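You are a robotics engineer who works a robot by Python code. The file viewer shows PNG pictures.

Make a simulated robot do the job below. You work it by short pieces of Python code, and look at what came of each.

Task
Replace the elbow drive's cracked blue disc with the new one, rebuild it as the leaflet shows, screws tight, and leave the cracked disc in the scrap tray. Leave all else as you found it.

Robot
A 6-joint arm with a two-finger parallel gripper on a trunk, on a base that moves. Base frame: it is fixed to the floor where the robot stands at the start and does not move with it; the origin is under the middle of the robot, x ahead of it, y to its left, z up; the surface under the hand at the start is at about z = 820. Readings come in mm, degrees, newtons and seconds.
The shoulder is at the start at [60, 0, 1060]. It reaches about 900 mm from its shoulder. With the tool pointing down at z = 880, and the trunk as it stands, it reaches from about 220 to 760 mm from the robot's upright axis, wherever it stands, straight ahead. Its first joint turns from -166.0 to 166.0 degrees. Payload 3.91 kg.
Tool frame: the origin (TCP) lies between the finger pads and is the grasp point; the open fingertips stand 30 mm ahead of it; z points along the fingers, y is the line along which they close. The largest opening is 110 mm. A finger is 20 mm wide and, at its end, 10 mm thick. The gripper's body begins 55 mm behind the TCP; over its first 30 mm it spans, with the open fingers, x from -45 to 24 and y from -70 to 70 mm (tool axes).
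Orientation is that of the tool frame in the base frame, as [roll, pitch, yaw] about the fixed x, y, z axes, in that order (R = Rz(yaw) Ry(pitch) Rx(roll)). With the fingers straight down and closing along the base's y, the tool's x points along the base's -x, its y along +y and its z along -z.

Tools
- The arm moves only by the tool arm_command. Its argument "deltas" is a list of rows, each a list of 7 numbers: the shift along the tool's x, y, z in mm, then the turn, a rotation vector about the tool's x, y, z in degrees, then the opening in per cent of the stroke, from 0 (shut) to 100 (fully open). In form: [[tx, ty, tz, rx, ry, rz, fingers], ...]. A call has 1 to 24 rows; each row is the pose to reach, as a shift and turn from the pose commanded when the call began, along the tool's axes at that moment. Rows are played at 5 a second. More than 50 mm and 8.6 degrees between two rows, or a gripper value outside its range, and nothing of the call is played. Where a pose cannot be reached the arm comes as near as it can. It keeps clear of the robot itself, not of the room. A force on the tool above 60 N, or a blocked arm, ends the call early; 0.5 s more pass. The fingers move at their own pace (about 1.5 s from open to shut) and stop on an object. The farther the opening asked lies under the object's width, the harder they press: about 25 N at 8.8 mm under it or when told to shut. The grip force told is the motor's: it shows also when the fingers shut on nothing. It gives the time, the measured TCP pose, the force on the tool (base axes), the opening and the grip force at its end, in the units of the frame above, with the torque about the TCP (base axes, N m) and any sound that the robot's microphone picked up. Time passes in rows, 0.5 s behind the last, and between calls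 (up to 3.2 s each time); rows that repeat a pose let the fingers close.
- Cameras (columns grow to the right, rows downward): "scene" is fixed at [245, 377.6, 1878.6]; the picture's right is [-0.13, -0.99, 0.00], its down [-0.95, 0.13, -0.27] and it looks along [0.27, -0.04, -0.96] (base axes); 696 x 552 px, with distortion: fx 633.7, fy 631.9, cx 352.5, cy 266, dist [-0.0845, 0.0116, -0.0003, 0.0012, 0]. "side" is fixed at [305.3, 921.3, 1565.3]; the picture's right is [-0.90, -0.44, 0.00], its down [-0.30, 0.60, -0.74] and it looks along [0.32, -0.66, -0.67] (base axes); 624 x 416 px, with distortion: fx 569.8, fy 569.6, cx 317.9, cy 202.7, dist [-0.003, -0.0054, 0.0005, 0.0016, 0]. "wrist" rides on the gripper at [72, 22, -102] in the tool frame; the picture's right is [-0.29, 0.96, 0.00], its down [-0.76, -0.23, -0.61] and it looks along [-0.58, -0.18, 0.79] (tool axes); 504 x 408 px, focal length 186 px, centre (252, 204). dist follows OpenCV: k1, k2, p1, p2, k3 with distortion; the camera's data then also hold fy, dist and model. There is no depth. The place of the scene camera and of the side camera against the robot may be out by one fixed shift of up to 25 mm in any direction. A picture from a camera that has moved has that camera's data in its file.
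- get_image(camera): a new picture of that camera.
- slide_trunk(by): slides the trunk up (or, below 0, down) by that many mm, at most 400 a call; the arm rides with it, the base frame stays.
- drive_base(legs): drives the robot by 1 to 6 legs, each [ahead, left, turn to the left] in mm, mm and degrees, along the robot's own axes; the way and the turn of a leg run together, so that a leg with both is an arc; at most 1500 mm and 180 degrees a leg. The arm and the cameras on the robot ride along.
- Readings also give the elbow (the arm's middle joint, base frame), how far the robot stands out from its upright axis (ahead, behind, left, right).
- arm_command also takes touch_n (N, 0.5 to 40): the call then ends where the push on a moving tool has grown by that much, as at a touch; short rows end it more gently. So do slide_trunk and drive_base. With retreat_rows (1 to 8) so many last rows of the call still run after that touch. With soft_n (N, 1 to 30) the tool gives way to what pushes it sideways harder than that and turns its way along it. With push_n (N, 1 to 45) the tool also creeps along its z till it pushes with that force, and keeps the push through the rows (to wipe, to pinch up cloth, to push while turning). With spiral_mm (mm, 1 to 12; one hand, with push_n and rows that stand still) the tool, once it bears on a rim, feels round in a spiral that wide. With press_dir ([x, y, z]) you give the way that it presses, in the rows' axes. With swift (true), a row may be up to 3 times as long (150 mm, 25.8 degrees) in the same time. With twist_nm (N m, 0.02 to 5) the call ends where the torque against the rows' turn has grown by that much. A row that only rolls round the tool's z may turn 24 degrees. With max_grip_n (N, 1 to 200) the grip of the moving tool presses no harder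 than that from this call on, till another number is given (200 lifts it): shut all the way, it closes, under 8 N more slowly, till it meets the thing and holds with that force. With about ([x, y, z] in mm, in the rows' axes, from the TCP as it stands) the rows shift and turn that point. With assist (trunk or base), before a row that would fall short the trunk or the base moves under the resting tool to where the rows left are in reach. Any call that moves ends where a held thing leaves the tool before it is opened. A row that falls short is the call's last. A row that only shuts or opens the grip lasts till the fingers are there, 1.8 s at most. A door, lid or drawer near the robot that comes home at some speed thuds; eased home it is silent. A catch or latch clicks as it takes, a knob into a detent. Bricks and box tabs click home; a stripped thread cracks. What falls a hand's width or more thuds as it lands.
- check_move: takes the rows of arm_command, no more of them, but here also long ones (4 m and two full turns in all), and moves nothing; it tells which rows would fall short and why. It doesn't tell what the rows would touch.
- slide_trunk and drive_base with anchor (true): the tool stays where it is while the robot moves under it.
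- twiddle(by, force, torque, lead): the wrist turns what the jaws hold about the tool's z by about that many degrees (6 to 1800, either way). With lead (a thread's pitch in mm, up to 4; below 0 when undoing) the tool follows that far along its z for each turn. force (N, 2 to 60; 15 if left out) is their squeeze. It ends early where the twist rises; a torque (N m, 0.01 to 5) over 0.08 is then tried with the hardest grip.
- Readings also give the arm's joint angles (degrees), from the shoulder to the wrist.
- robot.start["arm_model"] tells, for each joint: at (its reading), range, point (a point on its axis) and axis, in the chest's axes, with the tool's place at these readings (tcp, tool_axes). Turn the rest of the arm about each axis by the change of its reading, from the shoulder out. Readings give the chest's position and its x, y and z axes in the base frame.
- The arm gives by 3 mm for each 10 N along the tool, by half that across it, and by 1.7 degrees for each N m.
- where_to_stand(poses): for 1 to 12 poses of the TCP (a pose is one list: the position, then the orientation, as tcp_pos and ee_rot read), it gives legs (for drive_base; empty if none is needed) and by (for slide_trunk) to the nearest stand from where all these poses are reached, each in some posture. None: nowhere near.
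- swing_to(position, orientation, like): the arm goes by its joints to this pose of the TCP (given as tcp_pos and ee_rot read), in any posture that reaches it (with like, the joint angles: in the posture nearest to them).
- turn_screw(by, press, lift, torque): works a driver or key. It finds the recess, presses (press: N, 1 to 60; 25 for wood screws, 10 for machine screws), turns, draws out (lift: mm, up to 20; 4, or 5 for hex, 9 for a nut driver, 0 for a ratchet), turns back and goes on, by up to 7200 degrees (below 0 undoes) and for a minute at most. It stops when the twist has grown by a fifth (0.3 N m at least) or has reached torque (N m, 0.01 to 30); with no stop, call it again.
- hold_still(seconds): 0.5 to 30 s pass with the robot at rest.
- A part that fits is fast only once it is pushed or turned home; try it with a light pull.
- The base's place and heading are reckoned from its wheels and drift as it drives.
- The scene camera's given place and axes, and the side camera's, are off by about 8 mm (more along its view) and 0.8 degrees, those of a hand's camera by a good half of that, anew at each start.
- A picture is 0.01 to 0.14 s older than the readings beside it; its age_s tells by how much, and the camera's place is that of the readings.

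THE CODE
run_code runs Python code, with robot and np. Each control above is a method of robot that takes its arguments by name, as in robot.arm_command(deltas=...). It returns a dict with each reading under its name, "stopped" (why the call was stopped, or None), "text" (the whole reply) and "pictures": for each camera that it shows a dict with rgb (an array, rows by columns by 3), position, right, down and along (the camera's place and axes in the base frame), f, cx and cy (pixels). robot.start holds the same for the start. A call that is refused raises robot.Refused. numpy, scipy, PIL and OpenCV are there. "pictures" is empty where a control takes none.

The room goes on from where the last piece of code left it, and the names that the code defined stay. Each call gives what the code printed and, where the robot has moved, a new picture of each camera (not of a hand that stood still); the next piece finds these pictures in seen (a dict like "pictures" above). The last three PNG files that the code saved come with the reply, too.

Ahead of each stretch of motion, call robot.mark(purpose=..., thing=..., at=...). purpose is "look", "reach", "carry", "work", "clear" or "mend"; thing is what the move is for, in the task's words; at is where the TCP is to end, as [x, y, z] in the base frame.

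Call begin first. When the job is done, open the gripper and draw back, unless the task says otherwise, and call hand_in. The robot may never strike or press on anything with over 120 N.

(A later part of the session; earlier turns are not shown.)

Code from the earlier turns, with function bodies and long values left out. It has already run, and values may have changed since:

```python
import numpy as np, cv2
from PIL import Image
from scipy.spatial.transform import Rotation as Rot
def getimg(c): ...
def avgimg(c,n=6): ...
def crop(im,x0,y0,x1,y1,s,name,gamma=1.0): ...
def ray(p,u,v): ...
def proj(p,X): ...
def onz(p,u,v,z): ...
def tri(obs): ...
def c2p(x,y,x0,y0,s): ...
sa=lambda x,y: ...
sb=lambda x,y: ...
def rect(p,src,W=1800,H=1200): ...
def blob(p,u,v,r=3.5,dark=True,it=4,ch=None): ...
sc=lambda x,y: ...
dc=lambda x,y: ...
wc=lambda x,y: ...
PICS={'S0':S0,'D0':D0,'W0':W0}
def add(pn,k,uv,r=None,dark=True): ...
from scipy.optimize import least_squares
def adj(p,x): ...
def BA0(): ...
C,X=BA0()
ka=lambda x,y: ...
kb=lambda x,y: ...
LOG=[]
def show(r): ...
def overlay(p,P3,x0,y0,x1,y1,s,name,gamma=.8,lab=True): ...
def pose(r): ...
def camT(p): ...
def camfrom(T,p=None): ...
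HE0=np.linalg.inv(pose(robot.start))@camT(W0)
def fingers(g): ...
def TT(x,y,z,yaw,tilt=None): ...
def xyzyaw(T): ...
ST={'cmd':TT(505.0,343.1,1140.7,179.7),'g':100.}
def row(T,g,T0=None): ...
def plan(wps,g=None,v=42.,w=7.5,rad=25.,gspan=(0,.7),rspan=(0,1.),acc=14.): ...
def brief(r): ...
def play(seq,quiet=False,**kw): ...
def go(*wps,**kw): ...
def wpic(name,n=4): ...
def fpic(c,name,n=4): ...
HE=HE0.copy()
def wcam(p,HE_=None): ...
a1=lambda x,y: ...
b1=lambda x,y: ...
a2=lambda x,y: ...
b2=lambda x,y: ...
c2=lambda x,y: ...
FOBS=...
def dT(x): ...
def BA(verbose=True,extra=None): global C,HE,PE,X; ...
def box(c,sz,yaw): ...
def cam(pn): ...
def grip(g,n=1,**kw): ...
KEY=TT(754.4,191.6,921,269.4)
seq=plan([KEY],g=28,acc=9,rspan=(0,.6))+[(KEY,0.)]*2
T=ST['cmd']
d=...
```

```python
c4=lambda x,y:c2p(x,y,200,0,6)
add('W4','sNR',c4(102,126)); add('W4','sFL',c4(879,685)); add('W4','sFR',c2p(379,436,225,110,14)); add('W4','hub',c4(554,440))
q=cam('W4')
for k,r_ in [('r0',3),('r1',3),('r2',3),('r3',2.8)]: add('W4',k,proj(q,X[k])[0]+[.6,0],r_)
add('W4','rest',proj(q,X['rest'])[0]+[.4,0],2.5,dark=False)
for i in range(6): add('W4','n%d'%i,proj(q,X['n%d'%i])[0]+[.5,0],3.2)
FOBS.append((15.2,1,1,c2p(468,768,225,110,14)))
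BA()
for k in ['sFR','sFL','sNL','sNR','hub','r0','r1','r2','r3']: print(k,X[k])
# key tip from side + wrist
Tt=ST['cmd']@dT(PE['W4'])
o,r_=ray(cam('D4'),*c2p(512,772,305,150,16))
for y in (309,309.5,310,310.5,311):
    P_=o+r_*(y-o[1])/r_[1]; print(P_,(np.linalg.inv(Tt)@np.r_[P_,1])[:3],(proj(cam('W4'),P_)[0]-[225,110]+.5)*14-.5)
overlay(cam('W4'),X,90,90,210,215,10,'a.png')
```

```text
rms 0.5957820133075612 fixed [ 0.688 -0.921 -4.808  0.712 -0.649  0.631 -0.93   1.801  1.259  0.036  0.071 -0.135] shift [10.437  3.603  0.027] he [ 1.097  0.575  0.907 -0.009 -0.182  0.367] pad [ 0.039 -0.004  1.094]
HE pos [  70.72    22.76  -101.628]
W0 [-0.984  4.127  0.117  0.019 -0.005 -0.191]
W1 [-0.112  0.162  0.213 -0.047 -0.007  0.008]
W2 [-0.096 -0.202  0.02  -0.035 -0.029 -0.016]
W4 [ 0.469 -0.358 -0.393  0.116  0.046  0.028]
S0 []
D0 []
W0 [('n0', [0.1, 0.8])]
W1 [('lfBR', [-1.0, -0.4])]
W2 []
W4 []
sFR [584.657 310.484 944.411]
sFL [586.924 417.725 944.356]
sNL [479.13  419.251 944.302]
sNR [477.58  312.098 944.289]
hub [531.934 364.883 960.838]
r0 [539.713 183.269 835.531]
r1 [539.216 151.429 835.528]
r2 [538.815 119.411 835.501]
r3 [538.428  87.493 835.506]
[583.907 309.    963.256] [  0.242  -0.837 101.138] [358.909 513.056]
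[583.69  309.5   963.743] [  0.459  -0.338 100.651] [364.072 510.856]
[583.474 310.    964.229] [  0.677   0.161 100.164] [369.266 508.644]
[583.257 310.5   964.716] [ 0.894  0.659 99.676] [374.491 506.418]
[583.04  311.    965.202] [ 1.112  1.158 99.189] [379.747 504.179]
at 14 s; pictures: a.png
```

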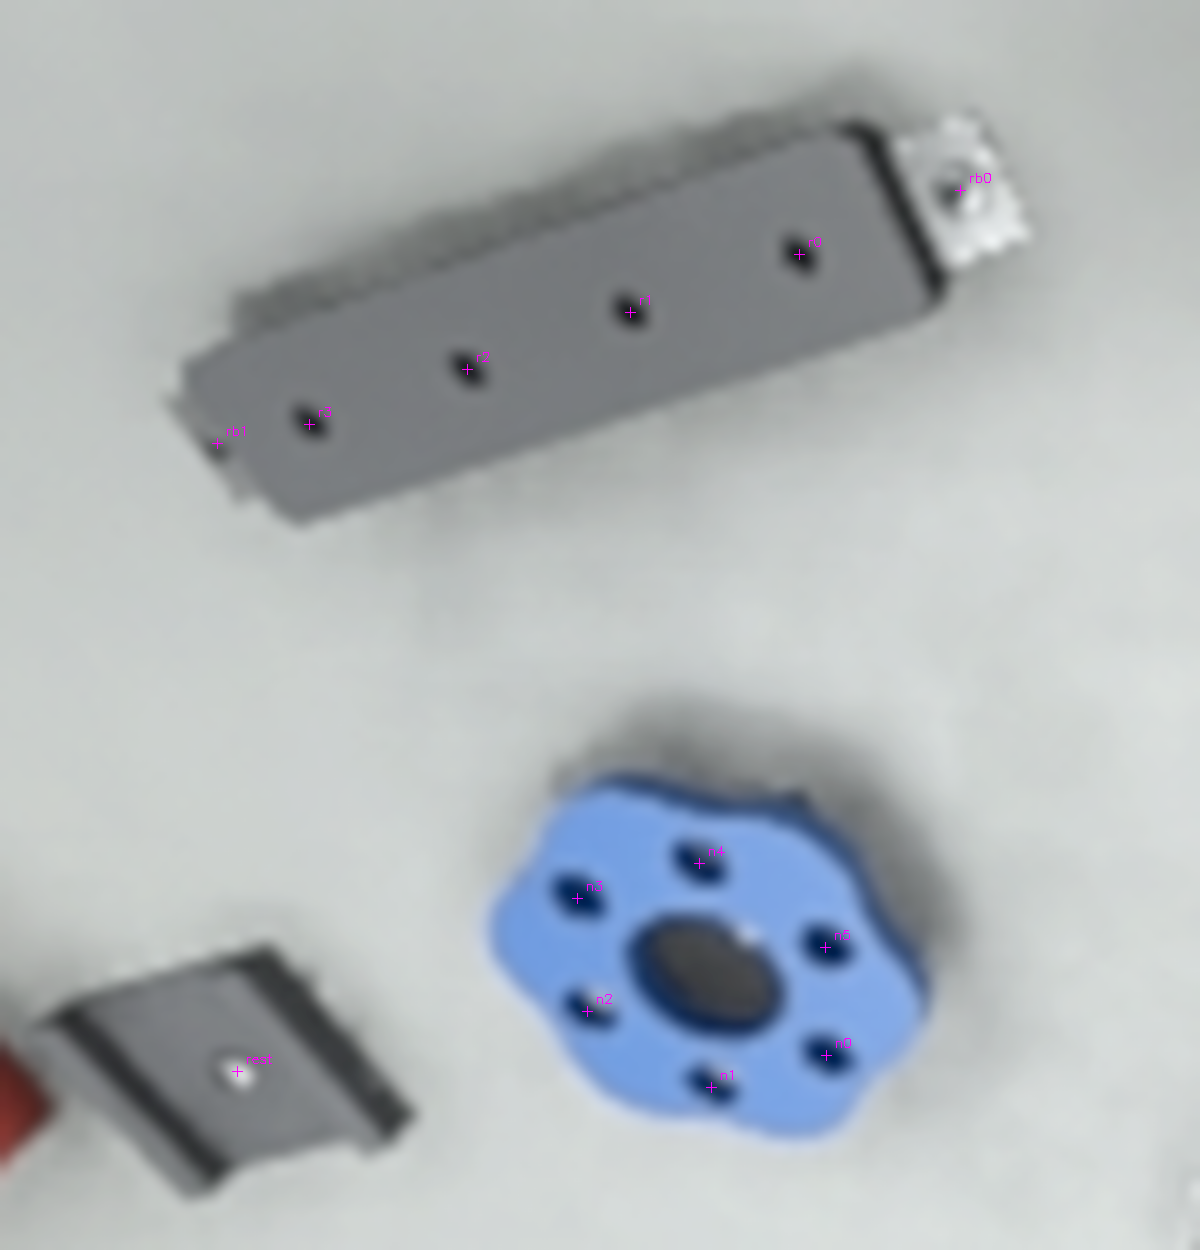

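```python
CEN=np.mean([X[k][:2] for k in('sFR','sFL','sNL','sNR')],0); print(CEN)
TIP=np.array([1.2,0.0,99.4])
def keypose(k,h,yaw=180):
    T=TT(0,0,0,yaw); T[:3,3]=np.r_[X[k][:2],947.4+h]-T[:3,:3]@TIP; return T
robot.mark(purpose='work',thing='loosen the far right cover screw',at=list(keypose('sFR',0)[:3,3]))
r=go(keypose('sFR',5.5),acc=6)
r=robot.turn_screw(by=-180,press=10,lift=5); show(r)
```

```text
[532.073 364.89 ]
t: 15.1 | tcp_pos: [587.4, 311.5, 1051.6] | ee_rot: [-179.8, -0.1, 179.9] | force: [-0.3, 0.1, 0.1] | wrist_torque: [0.01, -0.01, 0.0] | finger_gap: 15.2 | finger_force: 25.7 | stopped: None
t: 48.9
tcp_pos: [586.2, 312.1, 1049.0]
ee_rot: [-179.9, 0.0, 140.1]
force: [0.0, 1.1, 1.0]
wrist_torque: [0.08, -0.08, -0.02]
finger_gap: 15.2
finger_force: 25.1
joint angles: [-0.7, 23.2, 0.0, 88.7, -0.1, 68.2, 40.4]
elbow: [284.6, 309.7, 1406.9]
trunk travel left (down, up): [-500.0, 90.0]
robot x, y, heading: [110.8, 308.9, -0.3]
stands out: [531.0, 296.0, 296.0, 296.0]
chest position: [109.4, 309.1, 1059.9]
chest axes: [[1.0, -0.0061, -0.0005], [0.0061, 1.0, -0.0005], [0.0005, 0.0005, 1.0]]
turned: -179.0
at 49 s; pictures: scene, wrist, side
```

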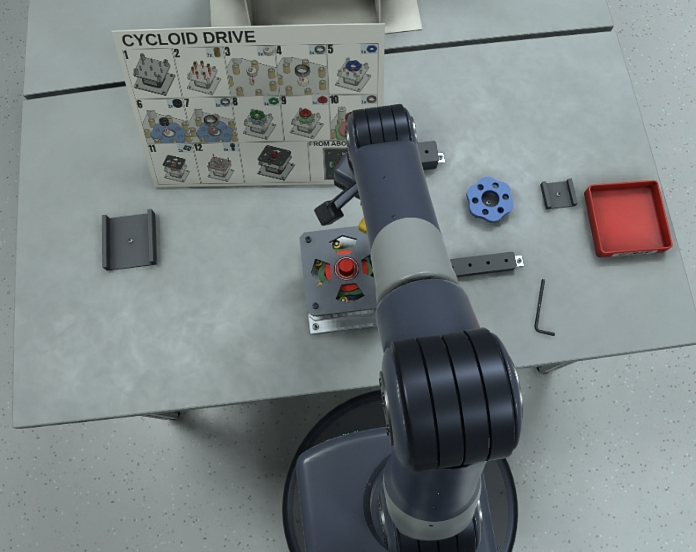

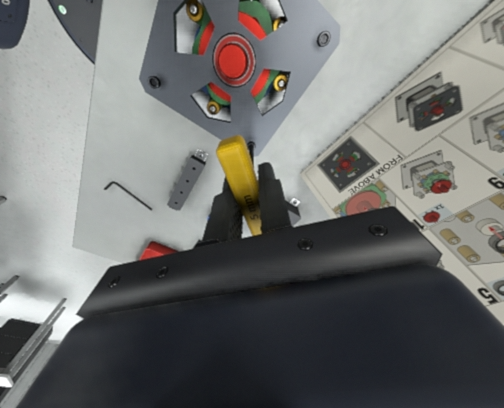

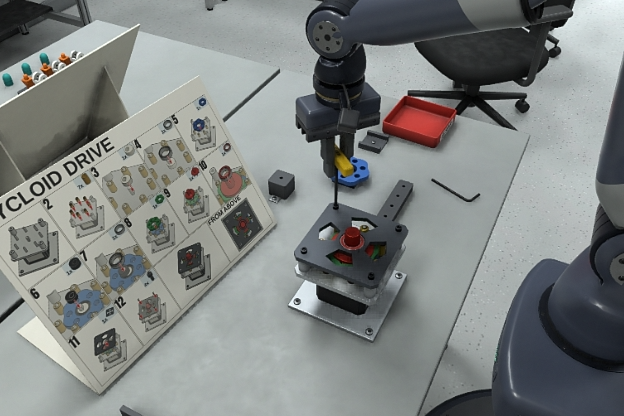

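```python
ST['cmd']=pose(r); ST['g']=0.
W5=wpic('W5'); D5=fpic('side','D5')
def ortho(p,c,z,half,s,name=None,grid=10,gamma=.8,yaw=0,marks=None):
    """top view: picture up = +x, picture left = +y (turned by yaw)"""
    n=int(2*half*s); ii,jj=np.mgrid[0:n,0:n]
    a=(half-(ii+.5)/s); b=(half-(jj+.5)/s); cs,sn=np.cos(np.radians(yaw)),np.sin(np.radians(yaw))
    Pw=np.stack([c[0]+cs*a-sn*b,c[1]+sn*a+cs*b,np.full(a.shape,z,float)],-1).reshape(-1,3)
    uv=proj(p,Pw).reshape(n,n,2).astype(np.float32)
    im=cv2.remap(p['rgb'],uv[...,0],uv[...,1],cv2.INTER_CUBIC)
    im=np.ascontiguousarray((255*(im/255.)**gamma).astype(np.uint8))
    if grid:
        for gx in np.arange(-(half//grid)*grid,half+.01,grid):
            for gy in np.arange(-(half//grid)*grid,half+.01,grid):
                cv2.drawMarker(im,(int((half-gy)*s),int((half-gx)*s)),(0,255,255),cv2.MARKER_CROSS,15 if gx==0 or gy==0 else 5,1)
    for m in (marks or []):
        m=np.array(m,float)[:,:2]-c[:2]; a_=m[:,0]*cs+m[:,1]*sn; b_=-m[:,0]*sn+m[:,1]*cs
        cv2.polylines(im,[np.round(np.c_[(half-b_)*s-.5,(half-a_)*s-.5]*16).astype(np.int32)],False,(255,0,255),1,cv2.LINE_AA,4)
    if name: Image.fromarray(im).save(name)
    return im
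ortho(cam('W4'),CEN,941.4,70,8,'a.png',yaw=-.95)
ortho(cam('W5'),CEN,941.4,70,8,'b.png',yaw=-.95)
ortho(cam('S0'),CEN,941.4,70,8,'c.png',yaw=-.95);
```

```text
W5 cmd [ 586.2    312.1   1049.     140.1     -0.077    0.064] 
  read-cmd [0. 0. 0. 0. 0. 0.] cam-cmd [-0.554 -1.385 -0.549 -0.288 -0.045 -0.086]
at 49 s; pictures: a.png, b.png, c.png
```

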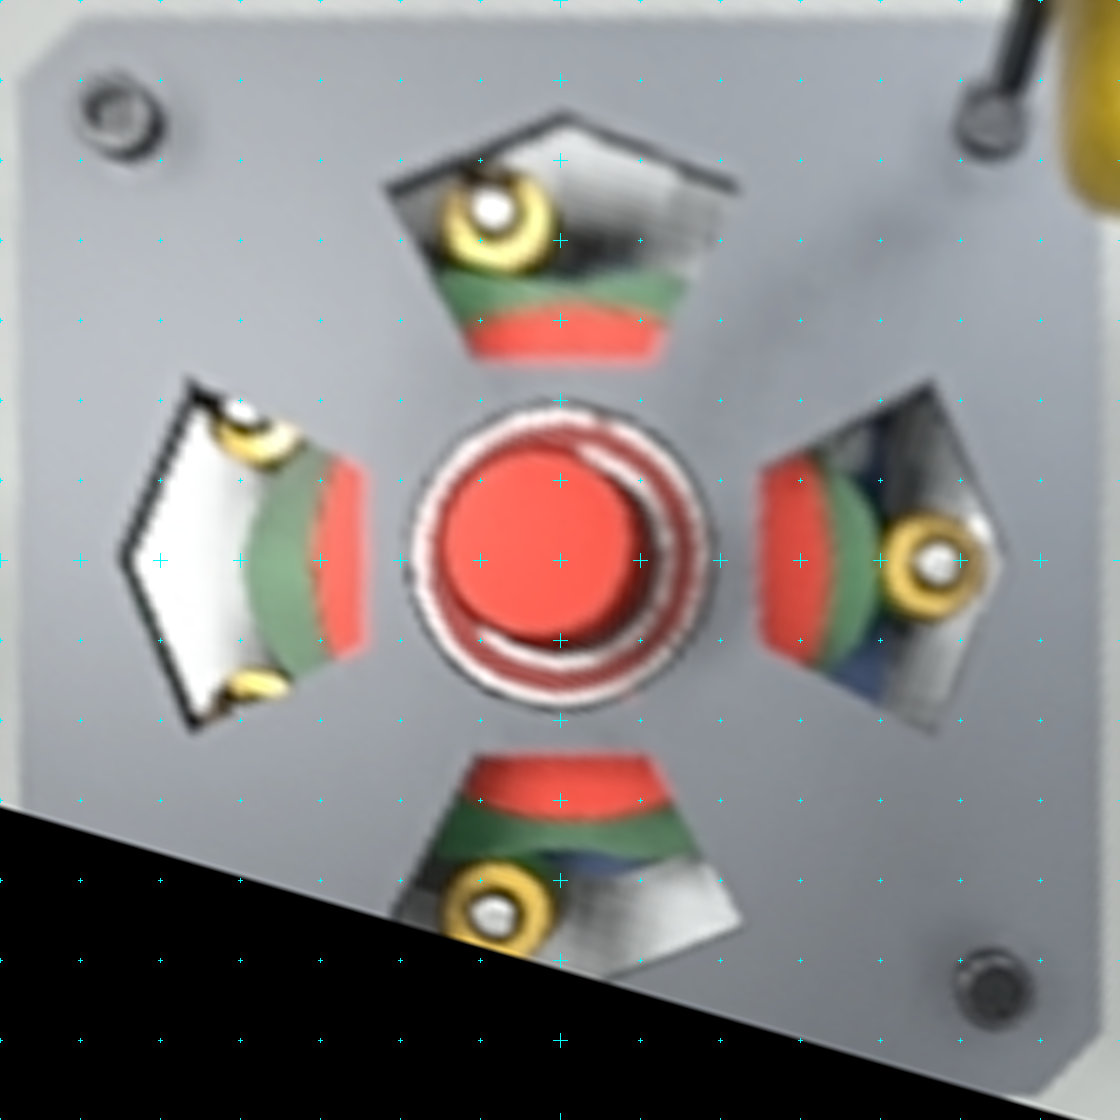

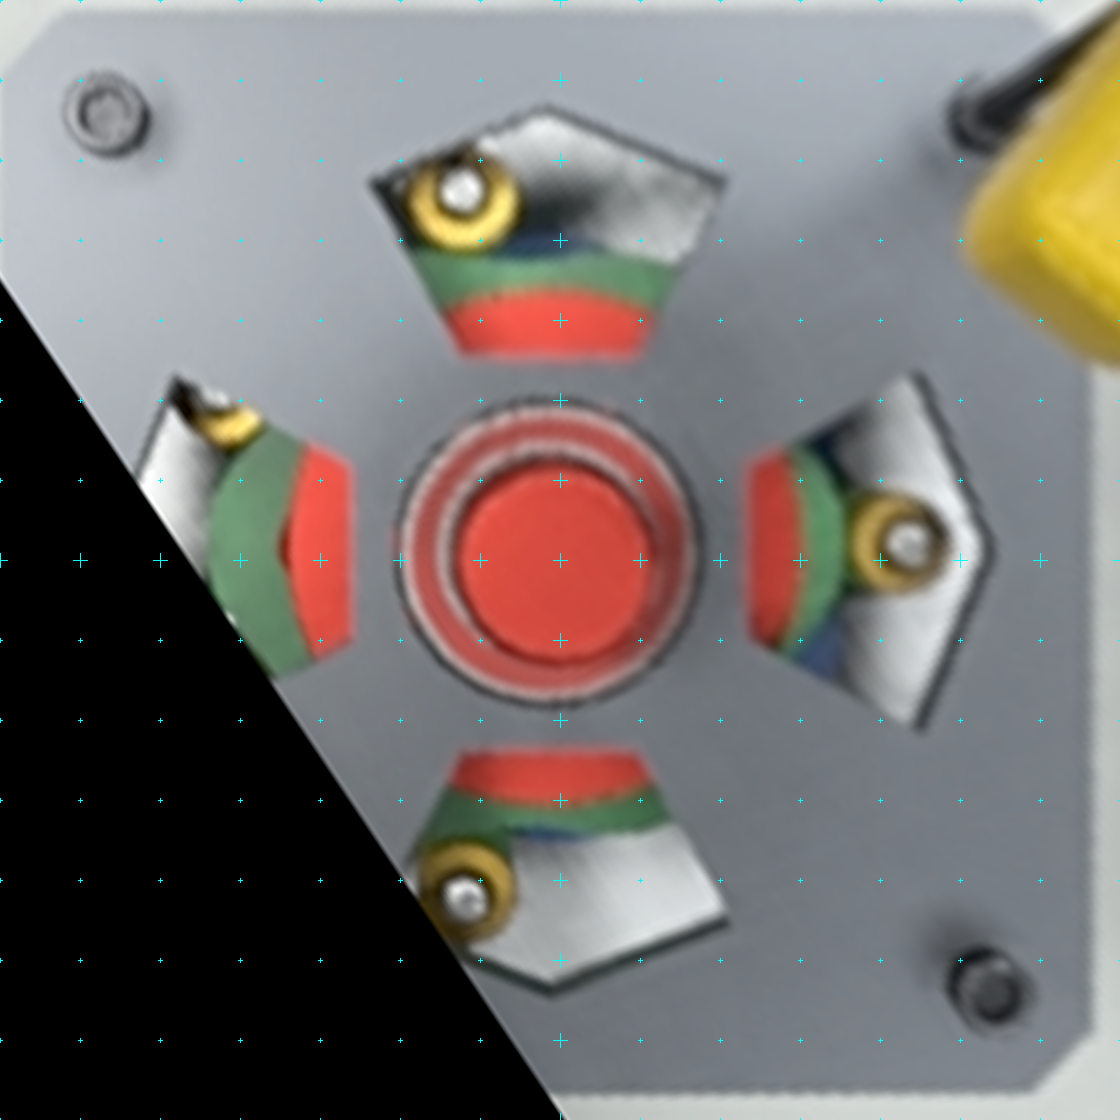

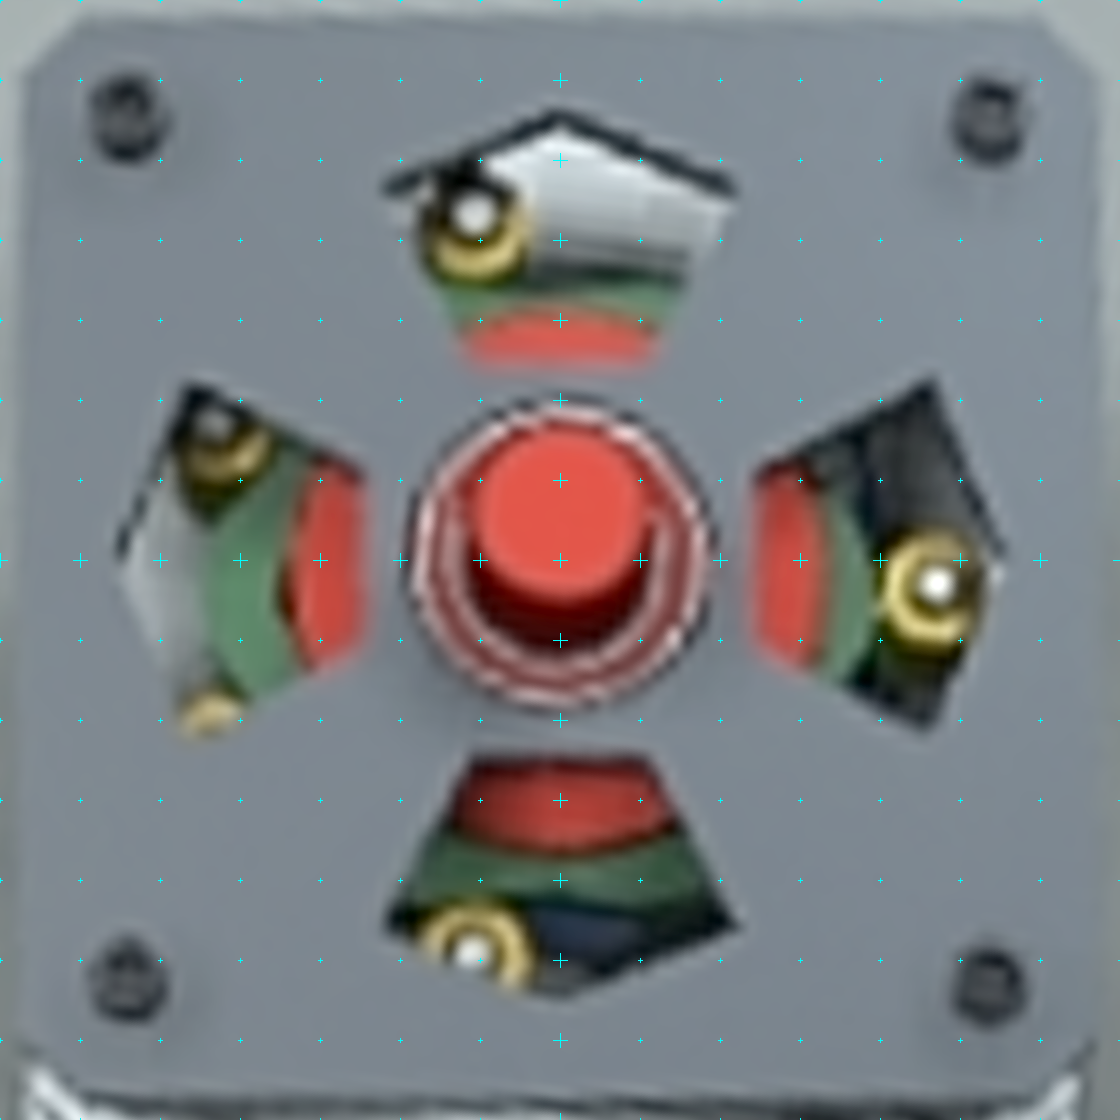

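```python
from scipy.ndimage import map_coordinates, gaussian_filter
def polyedges(poly,step=3.,margin=1.5,closed=True):
    poly=np.array(poly,float); Pp=[];Tn=[]
    n=len(poly)
    for i in range(n if closed else n-1):
        a,b=poly[i],poly[(i+1)%n]; L=np.linalg.norm(b-a); t=(b-a)/L
        m=max(1,int(round((L-2*margin)/step)))
        for s in np.linspace(margin,L-margin,m+1): Pp.append(a+t*s); Tn.append(t)
    return np.array(Pp),np.array(Tn)
def rot2(a): a=np.radians(a); return np.array([[np.cos(a),-np.sin(a)],[np.sin(a),np.cos(a)]])
def cover_polys(a=67.5,ch=8.,ri=24.7,wi=11.5,ro=46.8,wo=22.3,ra=55.5):
    out=[np.array([rot2(90*k)@p for k in range(4) for p in([a,-(a-ch)],[a,a-ch])])]
    for k in range(4): out.append(np.array([rot2(90*k)@p for p in([ri,-wi],[ro,-wo],[ra,0],[ro,wo],[ri,wi])]))
    return out
def findedges(p,P3,T3,rng=2.5,minc=6.,mask=None,chan=None,sign=0):
    """nearest strong colour edge along each normal; returns index, pixel, normal"""
    im=p['rgb'].astype(float)
    if chan is not None: im=(im@np.array(chan,float))[...,None]
    uv=proj(p,P3); t=proj(p,P3+T3*.2)-uv; t/=np.linalg.norm(t,axis=1)[:,None]; n=np.c_[-t[:,1],t[:,0]]
    s=np.arange(-rng-1,rng+1.01,.25); H,W=im.shape[:2]
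    ok=(uv[:,0]>4)&(uv[:,0]<W-5)&(uv[:,1]>4)&(uv[:,1]<H-5)
    if mask is not None: ok&=mask[np.clip(uv[:,1].round().astype(int),0,H-1),np.clip(uv[:,0].round().astype(int),0,W-1)]
    idx=[];pp=[];nn=[]
    for i in np.where(ok)[0]:
        pr=0
        for dt in(-.6,0,.6):
            q=uv[i]+dt*t[i]+s[:,None]*n[i]
            pr=pr+np.stack([map_coordinates(im[...,c],[q[:,1],q[:,0]],order=1,mode='nearest') for c in range(im.shape[2])],1)/3
        d=pr[4:]-pr[:-4]; ss=s[2:-2]
        g=np.linalg.norm(d,axis=1) if not sign else np.clip(sign*d[:,0],0,None)
        j=np.argmax(g*np.exp(-(ss/(rng*1.2))**2))
        while 0<j<len(g)-1 and max(g[j-1],g[j+1])>g[j]: j+=1 if g[j+1]>g[j-1] else -1
        if j<2 or j>len(g)-3 or g[j]<minc: continue
        lo=j;hi=j
        while lo>0 and g[lo-1]>.6*g[j] and g[lo-1]<=g[lo]: lo-=1
        while hi<len(g)-1 and g[hi+1]>.6*g[j] and g[hi+1]<=g[hi]: hi+=1
        w=g[lo:hi+1]-.6*g[j]; o=(w*ss[lo:hi+1]).sum()/w.sum()
        idx.append(i);pp.append(uv[i]+o*n[i]);nn.append(n[i])
    return np.array(idx,int),np.array(pp).reshape(-1,2),np.array(nn).reshape(-1,2)
def wmask(gap,key=False):
    m=np.ones((408,504),np.uint8); hc=camfrom(HE)
    cv2.fillPoly(m,[np.array([[0,408],[0,330],[70,310],[106,260],[396,200],[425,200],[445,255],[504,300],[504,408]],np.int32)],0)
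    def hull(P_): cv2.fillConvexPoly(m,cv2.convexHull(np.round(proj(hc,P_)).astype(np.int32)),0)
    for s in(1,-1):
        hull([[x,s*(gap/2+y),z] for x in(-11,11) for y in(-.5,12) for z in(32,5)])
        hull([[x,s*(gap/2+y),z] for x in(-11,11) for y in(-.5,17) for z in(12,-55)])
    if key: hull([[x,y,z] for x in(-43,43) for y in(-9,9) for z in(-9,10)]); hull([[x,y,z] for x in(-4,5) for y in(-4,4) for z in(0,102)])
    return cv2.erode(m,np.ones((5,5),np.uint8))>0
def cover3(cx,cy,z,yaw,**kw):
    Pp=[];Tn=[]
    for pl in cover_polys(**kw):
        a,b=polyedges(pl); Pp.append(a);Tn.append(b)
    Pp=np.vstack(Pp)@rot2(yaw).T+[cx,cy]; Tn=np.vstack(Tn)@rot2(yaw).T
    return np.c_[Pp,np.full(len(Pp),z)],np.c_[Tn,np.zeros(len(Pp))]
def efit(model,x0,views,sig=None,it=(3,2,1.5),**kw):
    """model(x)->(P3,T3); views: list of (cam,mask) or functions of x giving cam"""
    x=np.array(x0,float); x0=x.copy()
    for rng in it:
        P3,T3=model(x); E=[findedges(v(x) if callable(v) else v,P3,T3,rng=rng,mask=m,**kw) for v,m in views]
        def f(x):
            P3,_=model(x); r=[]
            for (v,m),(i,pp,nn) in zip(views,E):
                if len(i): r+=list(((proj(v(x) if callable(v) else v,P3[i])-pp)*nn).sum(1)/.3)
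            if sig is not None: r+=list((x-x0)/np.array(sig))
            return np.array(r)
        s=least_squares(f,x,loss='cauchy'); x=s.x
    print('  efit n',[len(e[0]) for e in E],'med px',round(float(np.median(np.abs(s.fun))*.3),2))
    return x
# cover size and pose from the views so far
kws=('a','ch','ri','wi','ro','wo','ra')
xc=efit(lambda x:cover3(*x[:4],**dict(zip(kws,x[4:]))),[*CEN,941.4,-.95,67.5,8,24.7,11.5,46.8,22.3,55.5],[(cam('W4'),wmask(15.2,True)),(cam('W1'),wmask(110)),(cam('S0'),None),(cam('D0'),None)],it=(1.5,1.2,1.0))
print(xc); COVK=dict(zip(kws,xc[4:])); COV=xc[:4].copy()
def locate(pn,P3T3,key=False,sig=(1.5,1.5,1.,.06,.06,.2),mask=None,**kw):
    p=PICS[pn]
    def v(x): 
        T=p['cmd'].copy(); T[:3,3]+=x[:3]; T[:3,:3]=Rot.from_rotvec(np.radians(x[3:])).as_matrix()@T[:3,:3]
        return camfrom(T@HE,p)
    x=efit(lambda x:P3T3,np.zeros(6),[(v,wmask(p['gap'],key) if mask is None else mask)],sig=sig,**kw)
    T=p['cmd'].copy(); T[:3,3]+=x[:3]; T[:3,:3]=Rot.from_rotvec(np.radians(x[3:])).as_matrix()@T[:3,:3]
    print('  located',pn,'offset',x); C[pn]=camfrom(T@HE); return T
T=locate('W5',cover3(*COV,**COVK),key=True); print(xyzyaw(T))
```

```text
Traceback (most recent call last):
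  File "code18", line 71, in <module>
    xc=efit(lambda x:cover3(*x[:4],**dict(zip(kws,x[4:]))),[*CEN,941.4,-.95,67.5,8,24.7,11.5,46.8,22.3,55.5],[(cam('W4'),wmask(15.2,True)),(cam('W1'),wmask(110)),(cam('S0'),None),(cam('D0'),None)],it=(1.5,1.2,1.0))
  File "code18", line 66, in efit
    s=least_squares(f,x,loss='cauchy'); x=s.x
  File "code18", line 63, in f
    if len(i): r+=list(((proj(v(x) if callable(v) else v,P3[i])-pp)*nn).sum(1)/.3)
                                                         ~~^^^
IndexError: index 324 is out of bounds for axis 0 with size 324
at 49 s; pictures: none, as the robot has not moved
```

```python
def polyedges2(poly,ref,step=3.,margin=1.5):
    Pp=[];Tn=[];n=len(poly)
    for i in range(n):
        a,b=poly[i],poly[(i+1)%n]; L=np.linalg.norm(b-a); t=(b-a)/L
        m=max(1,int(round((np.linalg.norm(ref[(i+1)%n]-ref[i])-2*margin)/step)))
        s=np.linspace(margin,L-margin,m+1); Pp.append(a+t*s[:,None]); Tn.append(np.tile(t,(m+1,1)))
    return np.vstack(Pp),np.vstack(Tn)
REFP=cover_polys()
def cover3(cx,cy,z,yaw,**kw):
    E=[polyedges2(pl,rf) for pl,rf in zip(cover_polys(**kw),REFP)]
    Pp=np.vstack([e[0] for e in E])@rot2(yaw).T+[cx,cy]; Tn=np.vstack([e[1] for e in E])@rot2(yaw).T
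    return np.c_[Pp,np.full(len(Pp),z)],np.c_[Tn,np.zeros(len(Pp))]
xc=efit(lambda x:cover3(*x[:4],**dict(zip(kws,x[4:]))),[*CEN,941.4,-.95,67.5,8,24.7,11.5,46.8,22.3,55.5],[(cam('W4'),wmask(15.2,True)),(cam('W1'),wmask(110)),(cam('S0'),None),(cam('D0'),None)],it=(1.5,1.2,1.0))
print(xc); COVK=dict(zip(kws,xc[4:])); COV=xc[:4].copy()
def locate(pn,P3T3,key=False,sig=(1.5,1.5,1.,.06,.06,.2),mask=None,**kw):
    p=PICS[pn]
    def mk(x):
        T=p['cmd'].copy(); T[:3,3]+=x[:3]; T[:3,:3]=Rot.from_rotvec(np.radians(x[3:])).as_matrix()@T[:3,:3]; return T
    x=efit(lambda x:P3T3,np.zeros(6),[(lambda x:camfrom(mk(x)@HE,p),wmask(p['gap'],key) if mask is None else mask)],sig=sig,**kw)
    T=mk(x); print('  located',pn,'offset',x); C[pn]=camfrom(T@HE); return T
T=locate('W5',cover3(*COV,**COVK),key=True); print(xyzyaw(T))
T4=locate('W4',cover3(*COV,**COVK),key=True)
```

```text
efit n [251, 318, 308, 310] med px 0.13
[532.292 364.756 942.035  -1.008  67.677   8.026  24.684  10.83   46.34   22.329  55.461]
  efit n [229] med px 0.11
  located W5 offset [-0.011 -1.007 -0.682 -0.386  0.476 -0.293]
[ 586.189  311.093 1048.318  139.807   -0.461    0.541]
  efit n [254] med px 0.12
  located W4 offset [-0.632  0.22   1.189 -0.4    0.064 -0.123]
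at 49 s; pictures: none, as the robot has not moved
```

```python
def locate(pn,P3T3,key=False,mask=None,sig=(2,2,1,.3),**kw):
    p=PICS[pn]
    def mk(x):
        T=p['cmd'].copy(); T[:3,3]+=x[:3]; T[:3,:3]=Rot.from_rotvec(np.radians([0,0,x[3]])).as_matrix()@T[:3,:3]; return T
    x=efit(lambda x:P3T3,np.zeros(4),[(lambda x:camfrom(mk(x)@HE,p),wmask(p['gap'],key) if mask is None else mask)],sig=sig,**kw)
    T=mk(x); print('  located',pn,'offset',x); C[pn]=camfrom(T@HE); return T
T4=locate('W4',cover3(*COV,**COVK),key=True)
T=locate('W5',cover3(*COV,**COVK),key=True); print(xyzyaw(T))
ST['cmd']=T
def keyto(k,h=5.5,yaw=None,up=14):
    yaw=xyzyaw(ST['cmd'])[3] if yaw is None else yaw
    Tg=keypose(k,h,yaw); a=ST['cmd'].copy(); a[2,3]=947.4+99.4+up; b=Tg.copy(); b[2,3]=a[2,3]
    return go(a,b,Tg,rad=9,acc=10)
def tipview(pn,k,name,key=True):
    T=PICS[pn]['cmd']; tip=(T@np.r_[TIP,1])[:3]
    q=cam(pn); uv=proj(q,X[k])[0].round().astype(int)
    overlay(q,{'tip':tip,k:np.r_[X[k][:2],947.4]},uv[0]-20,uv[1]-25,uv[0]+20,uv[1]+15,16,name,.6)
robot.mark(purpose='work',thing='loosen the far left cover screw',at=list(keypose('sFL',0,140)[:3,3]))
r=keyto('sFL')
wpic('W6'); fpic('side','D6'); locate('W6',cover3(*COV,**COVK),key=True)
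tipview('W6','sFL','a.png'); tipview('D6','sFL','b.png')
```

```text
efit n [253] med px 0.12
  located W4 offset [-0.716 -0.685  0.659 -0.086]
  efit n [228] med px 0.15
  located W5 offset [-1.063 -1.828 -0.398 -0.297]
[ 585.137  310.272 1048.602  139.803   -0.076    0.065]
t: 50.8 | tcp_pos: [589.9, 418.2, 1050.9] | ee_rot: [-179.8, -0.2, 140.0] | force: [0.0, 0.0, -0.3] | wrist_torque: [0.0, -0.04, -0.01] | finger_gap: 15.2 | finger_force: 24.8 | stopped: None
W6 cmd [ 587.841  416.95  1052.3    139.803    0.      -0.   ] 
  read-cmd [ 2.059  1.25  -1.4    0.197 -0.025  0.282] cam-cmd [-0.083  1.067 -0.848 -0.019  0.003  0.347]
  efit n [246] med px 0.15
  located W6 offset [ 0.736  0.004 -0.508  0.107]
at 51 s; pictures: scene, wrist, side, a.png, b.png
```

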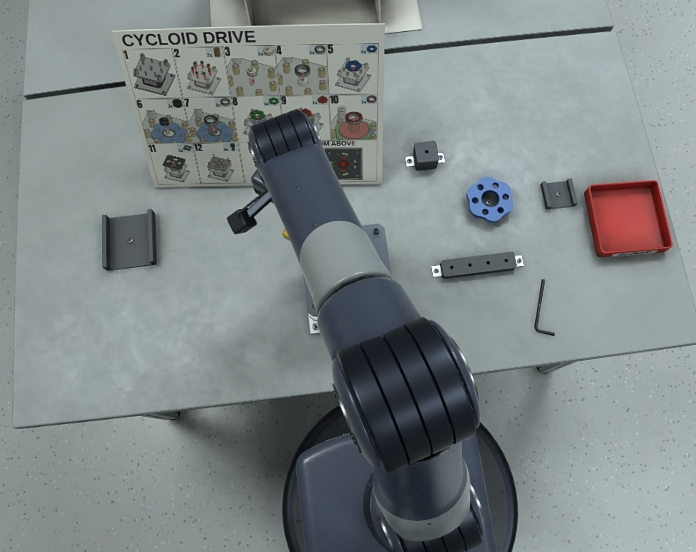

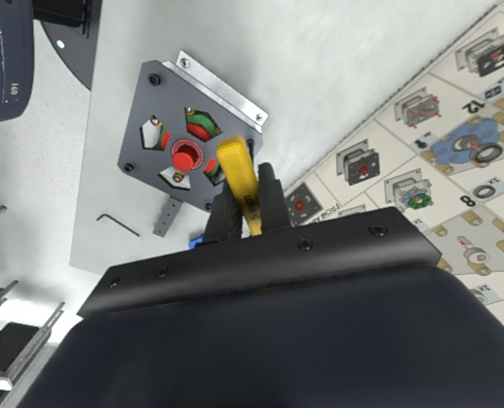

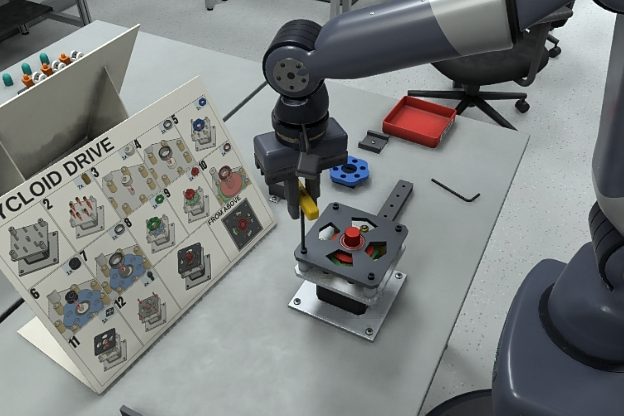

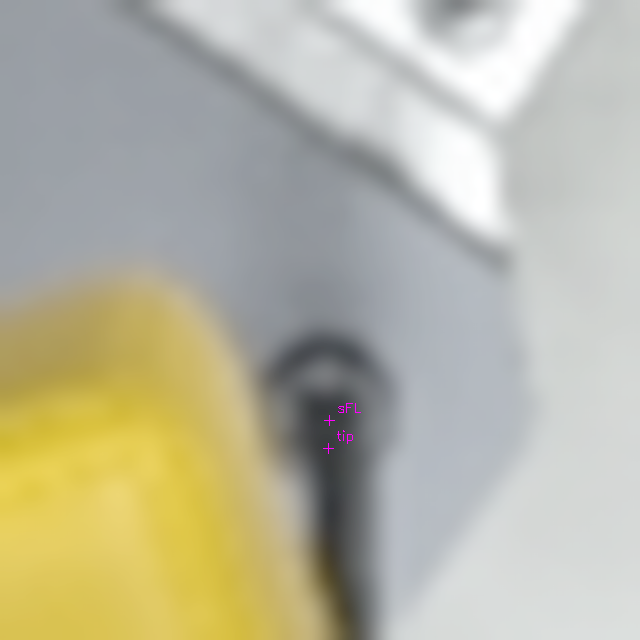

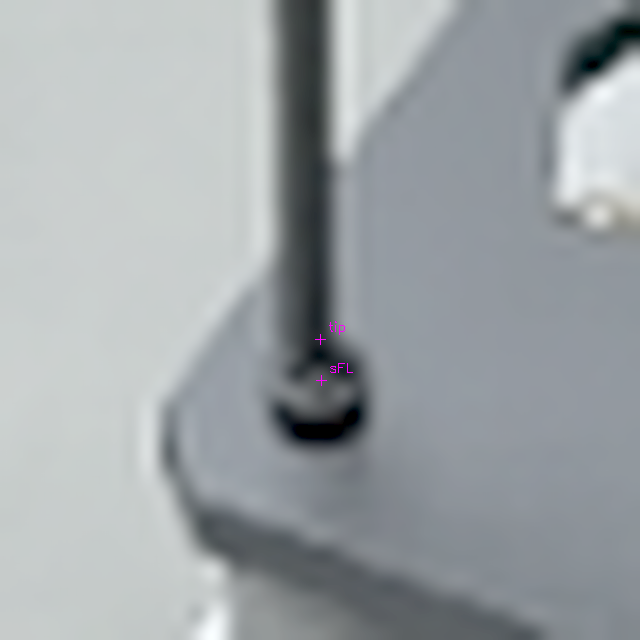

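```python
def resync(pn,key=True,model=None):
    r=LOG[-1]; ST['cmd']=pose(r); p=wpic(pn)
    # mean of the two independent readings for the tilt
    Rm=Rot.from_matrix([ST['cmd'][:3,:3],(camT(p)@np.linalg.inv(HE0))[:3,:3]]).mean().as_matrix()
    p['cmd'][:3,:3]=Rm
    ST['cmd']=locate(pn,cover3(*COV,**COVK) if model is None else model,key=key); print('  now',xyzyaw(ST['cmd']))
r=robot.turn_screw(by=-180,press=10,lift=5); brief(r)
resync('W7')
robot.mark(purpose='work',thing='loosen the near left cover screw',at=list(keypose('sNL',0,140)[:3,3]))
TIP=np.array([.8,.5,99.4])
r=keyto('sNL')
wpic('W8'); fpic('side','D8'); locate('W8',cover3(*COV,**COVK),key=True)
tipview('W8','sNL','a.png'); tipview('D8','sNL','b.png')
```

```text
t: 113.5 | tcp_pos: [589.8, 419.5, 1050.1] | ee_rot: [179.7, -1.3, 152.3] | force: [0.8, 0.1, 1.1] | mean force: [-0.02, 0.05, 2.87] | wrist_torque: [0.03, 0.06, 0.02] | finger_gap: 15.2 | finger_force: 25.3 | turned: 0.0 | stopped: the bit has found no recess | stopped: the bit has found no recess
W7 cmd [ 589.8    419.5   1050.1    152.3      0.87     1.011] 
  read-cmd [0. 0. 0. 0. 0. 0.] cam-cmd [-1.442 -1.851  0.137 -0.148 -0.07   0.005]
  efit n [279] med px 0.14
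  located W7 offset [-0.641 -1.432  0.457  0.15 ]
  now [ 589.159  418.068 1050.557  152.376    0.832    1.016]
t: 115.2 | tcp_pos: [479.1, 420.8, 1050.9] | ee_rot: [-180.0, -0.1, 152.4] | force: [0.6, 0.7, -1.2] | wrist_torque: [-0.02, -0.01, -0.02] | finger_gap: 15.2 | finger_force: 25.5 | stopped: None
W8 cmd [ 479.607  418.437 1052.3    152.376    0.      -0.   ] 
  read-cmd [-0.507  2.363 -1.4    0.024  0.046  0.089] cam-cmd [-0.7    1.124 -0.118 -0.171 -0.002  0.128]
  efit n [95] med px 0.15
  located W8 offset [ 1.439 -1.028 -1.482 -0.082]
at 115 s; pictures: scene, wrist, side, a.png, b.png
```

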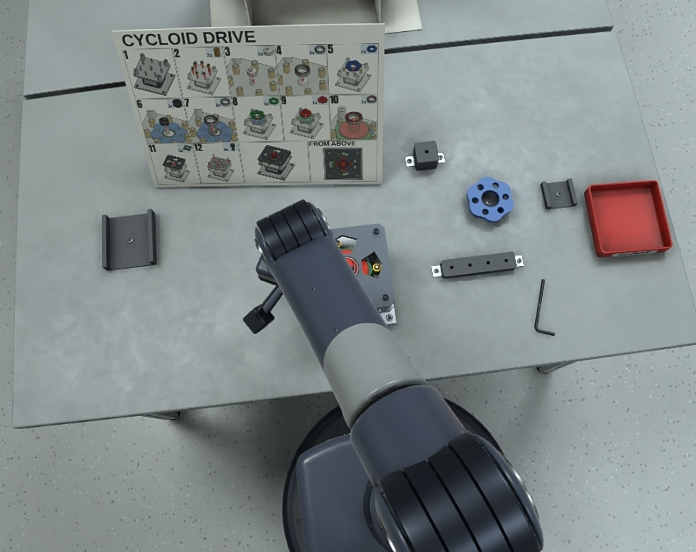

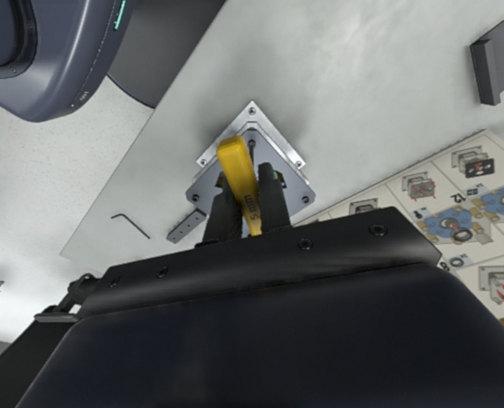

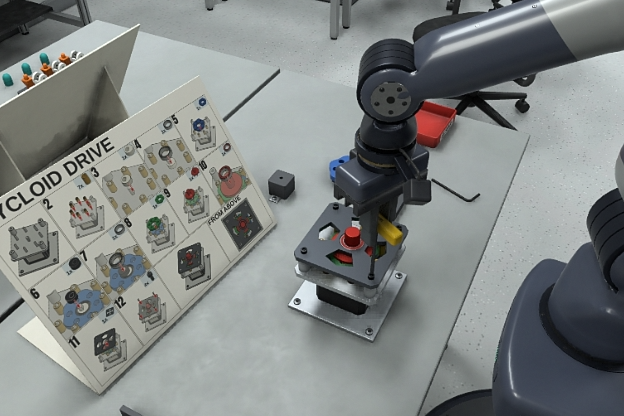

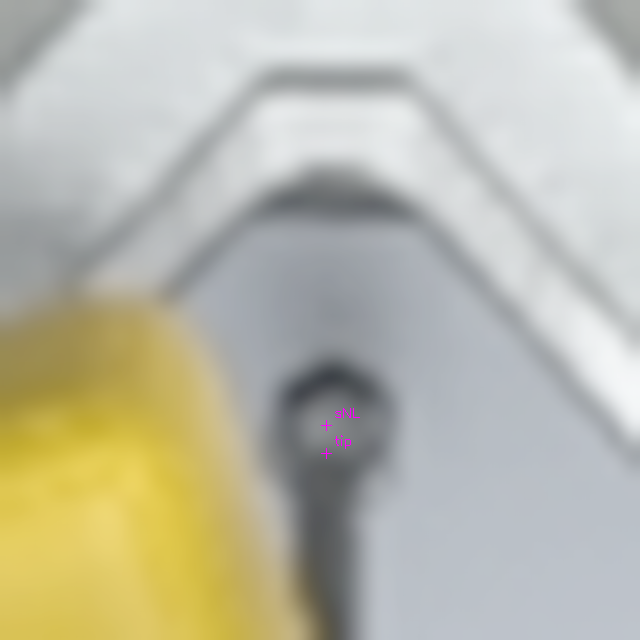

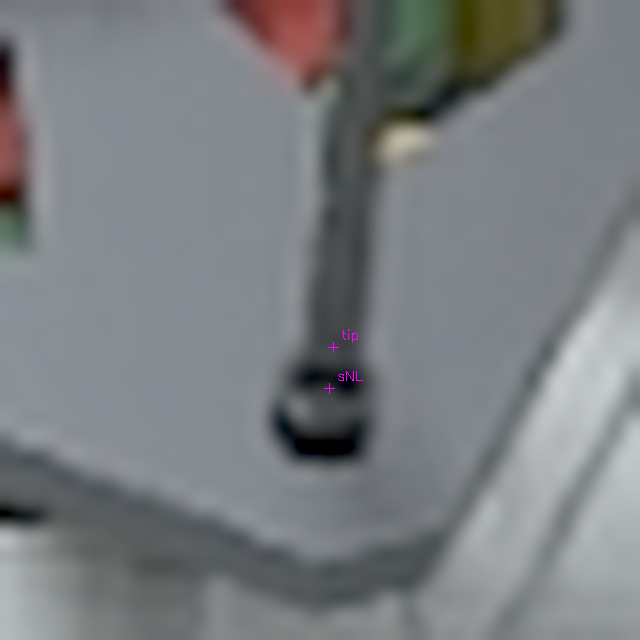

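```python
def strip(names,x0,y0,x1,y1,s,name,gamma=.6):
    ims=[]
    for n in names:
        a=cv2.resize(PICS[n]['rgb'][y0:y1,x0:x1],None,fx=s,fy=s,interpolation=cv2.INTER_LANCZOS4)
        a=np.ascontiguousarray((255*(a/255.)**gamma).astype(np.uint8)); cv2.putText(a,n,(5,20),0,.7,(255,0,255),2); ims.append(a)
    Image.fromarray(np.hstack(ims)).save(name)
strip(['W4','W5','W6','W7','W8'],238,128,266,178,13,'a.png')
strip(['W4','W8'],205,125,290,240,9,'b.png')
def yel(n):
    a=PICS[n]['rgb'].astype(float); y=((a[...,0]+a[...,1])/2-a[...,2])/(a.sum(2)/3+10)
    m=np.clip((y-.2)/.4,0,1)[128:225,210:270]; ys,xs=np.mgrid[128:225,210:270]
    top=m[:30]; return m.sum(),(m*xs).sum()/m.sum(),(m*ys).sum()/m.sum(),top.sum()
for n in ['W3','W4','W5','W6','W7','W8']: print(n,np.array(yel(n)))
T=ST['cmd']
overlay(cam('D8'),{'axis':[(T@[0,0,z,1])[:3] for z in(0,100)],**{k:(np.array(v)@T[:3,:3].T+T[:3,3]) for k,v in fingers(16).items()},'h':box(T[:3,3],[82,16,16],152.4)['top']},340,195,415,290,12,'c.png',.6)
```

```text
W3 [2326.352  240.052  177.112  589.315]
W4 [2147.779  240.078  177.092  537.588]
W5 [2223.209  240.006  175.628  585.908]
W6 [2297.236  238.45   174.365  607.022]
W7 [2181.746  239.108  174.458  595.361]
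W8 [2096.669  238.931  174.41   565.55 ]
at 115 s; pictures: a.png, b.png, c.png
```

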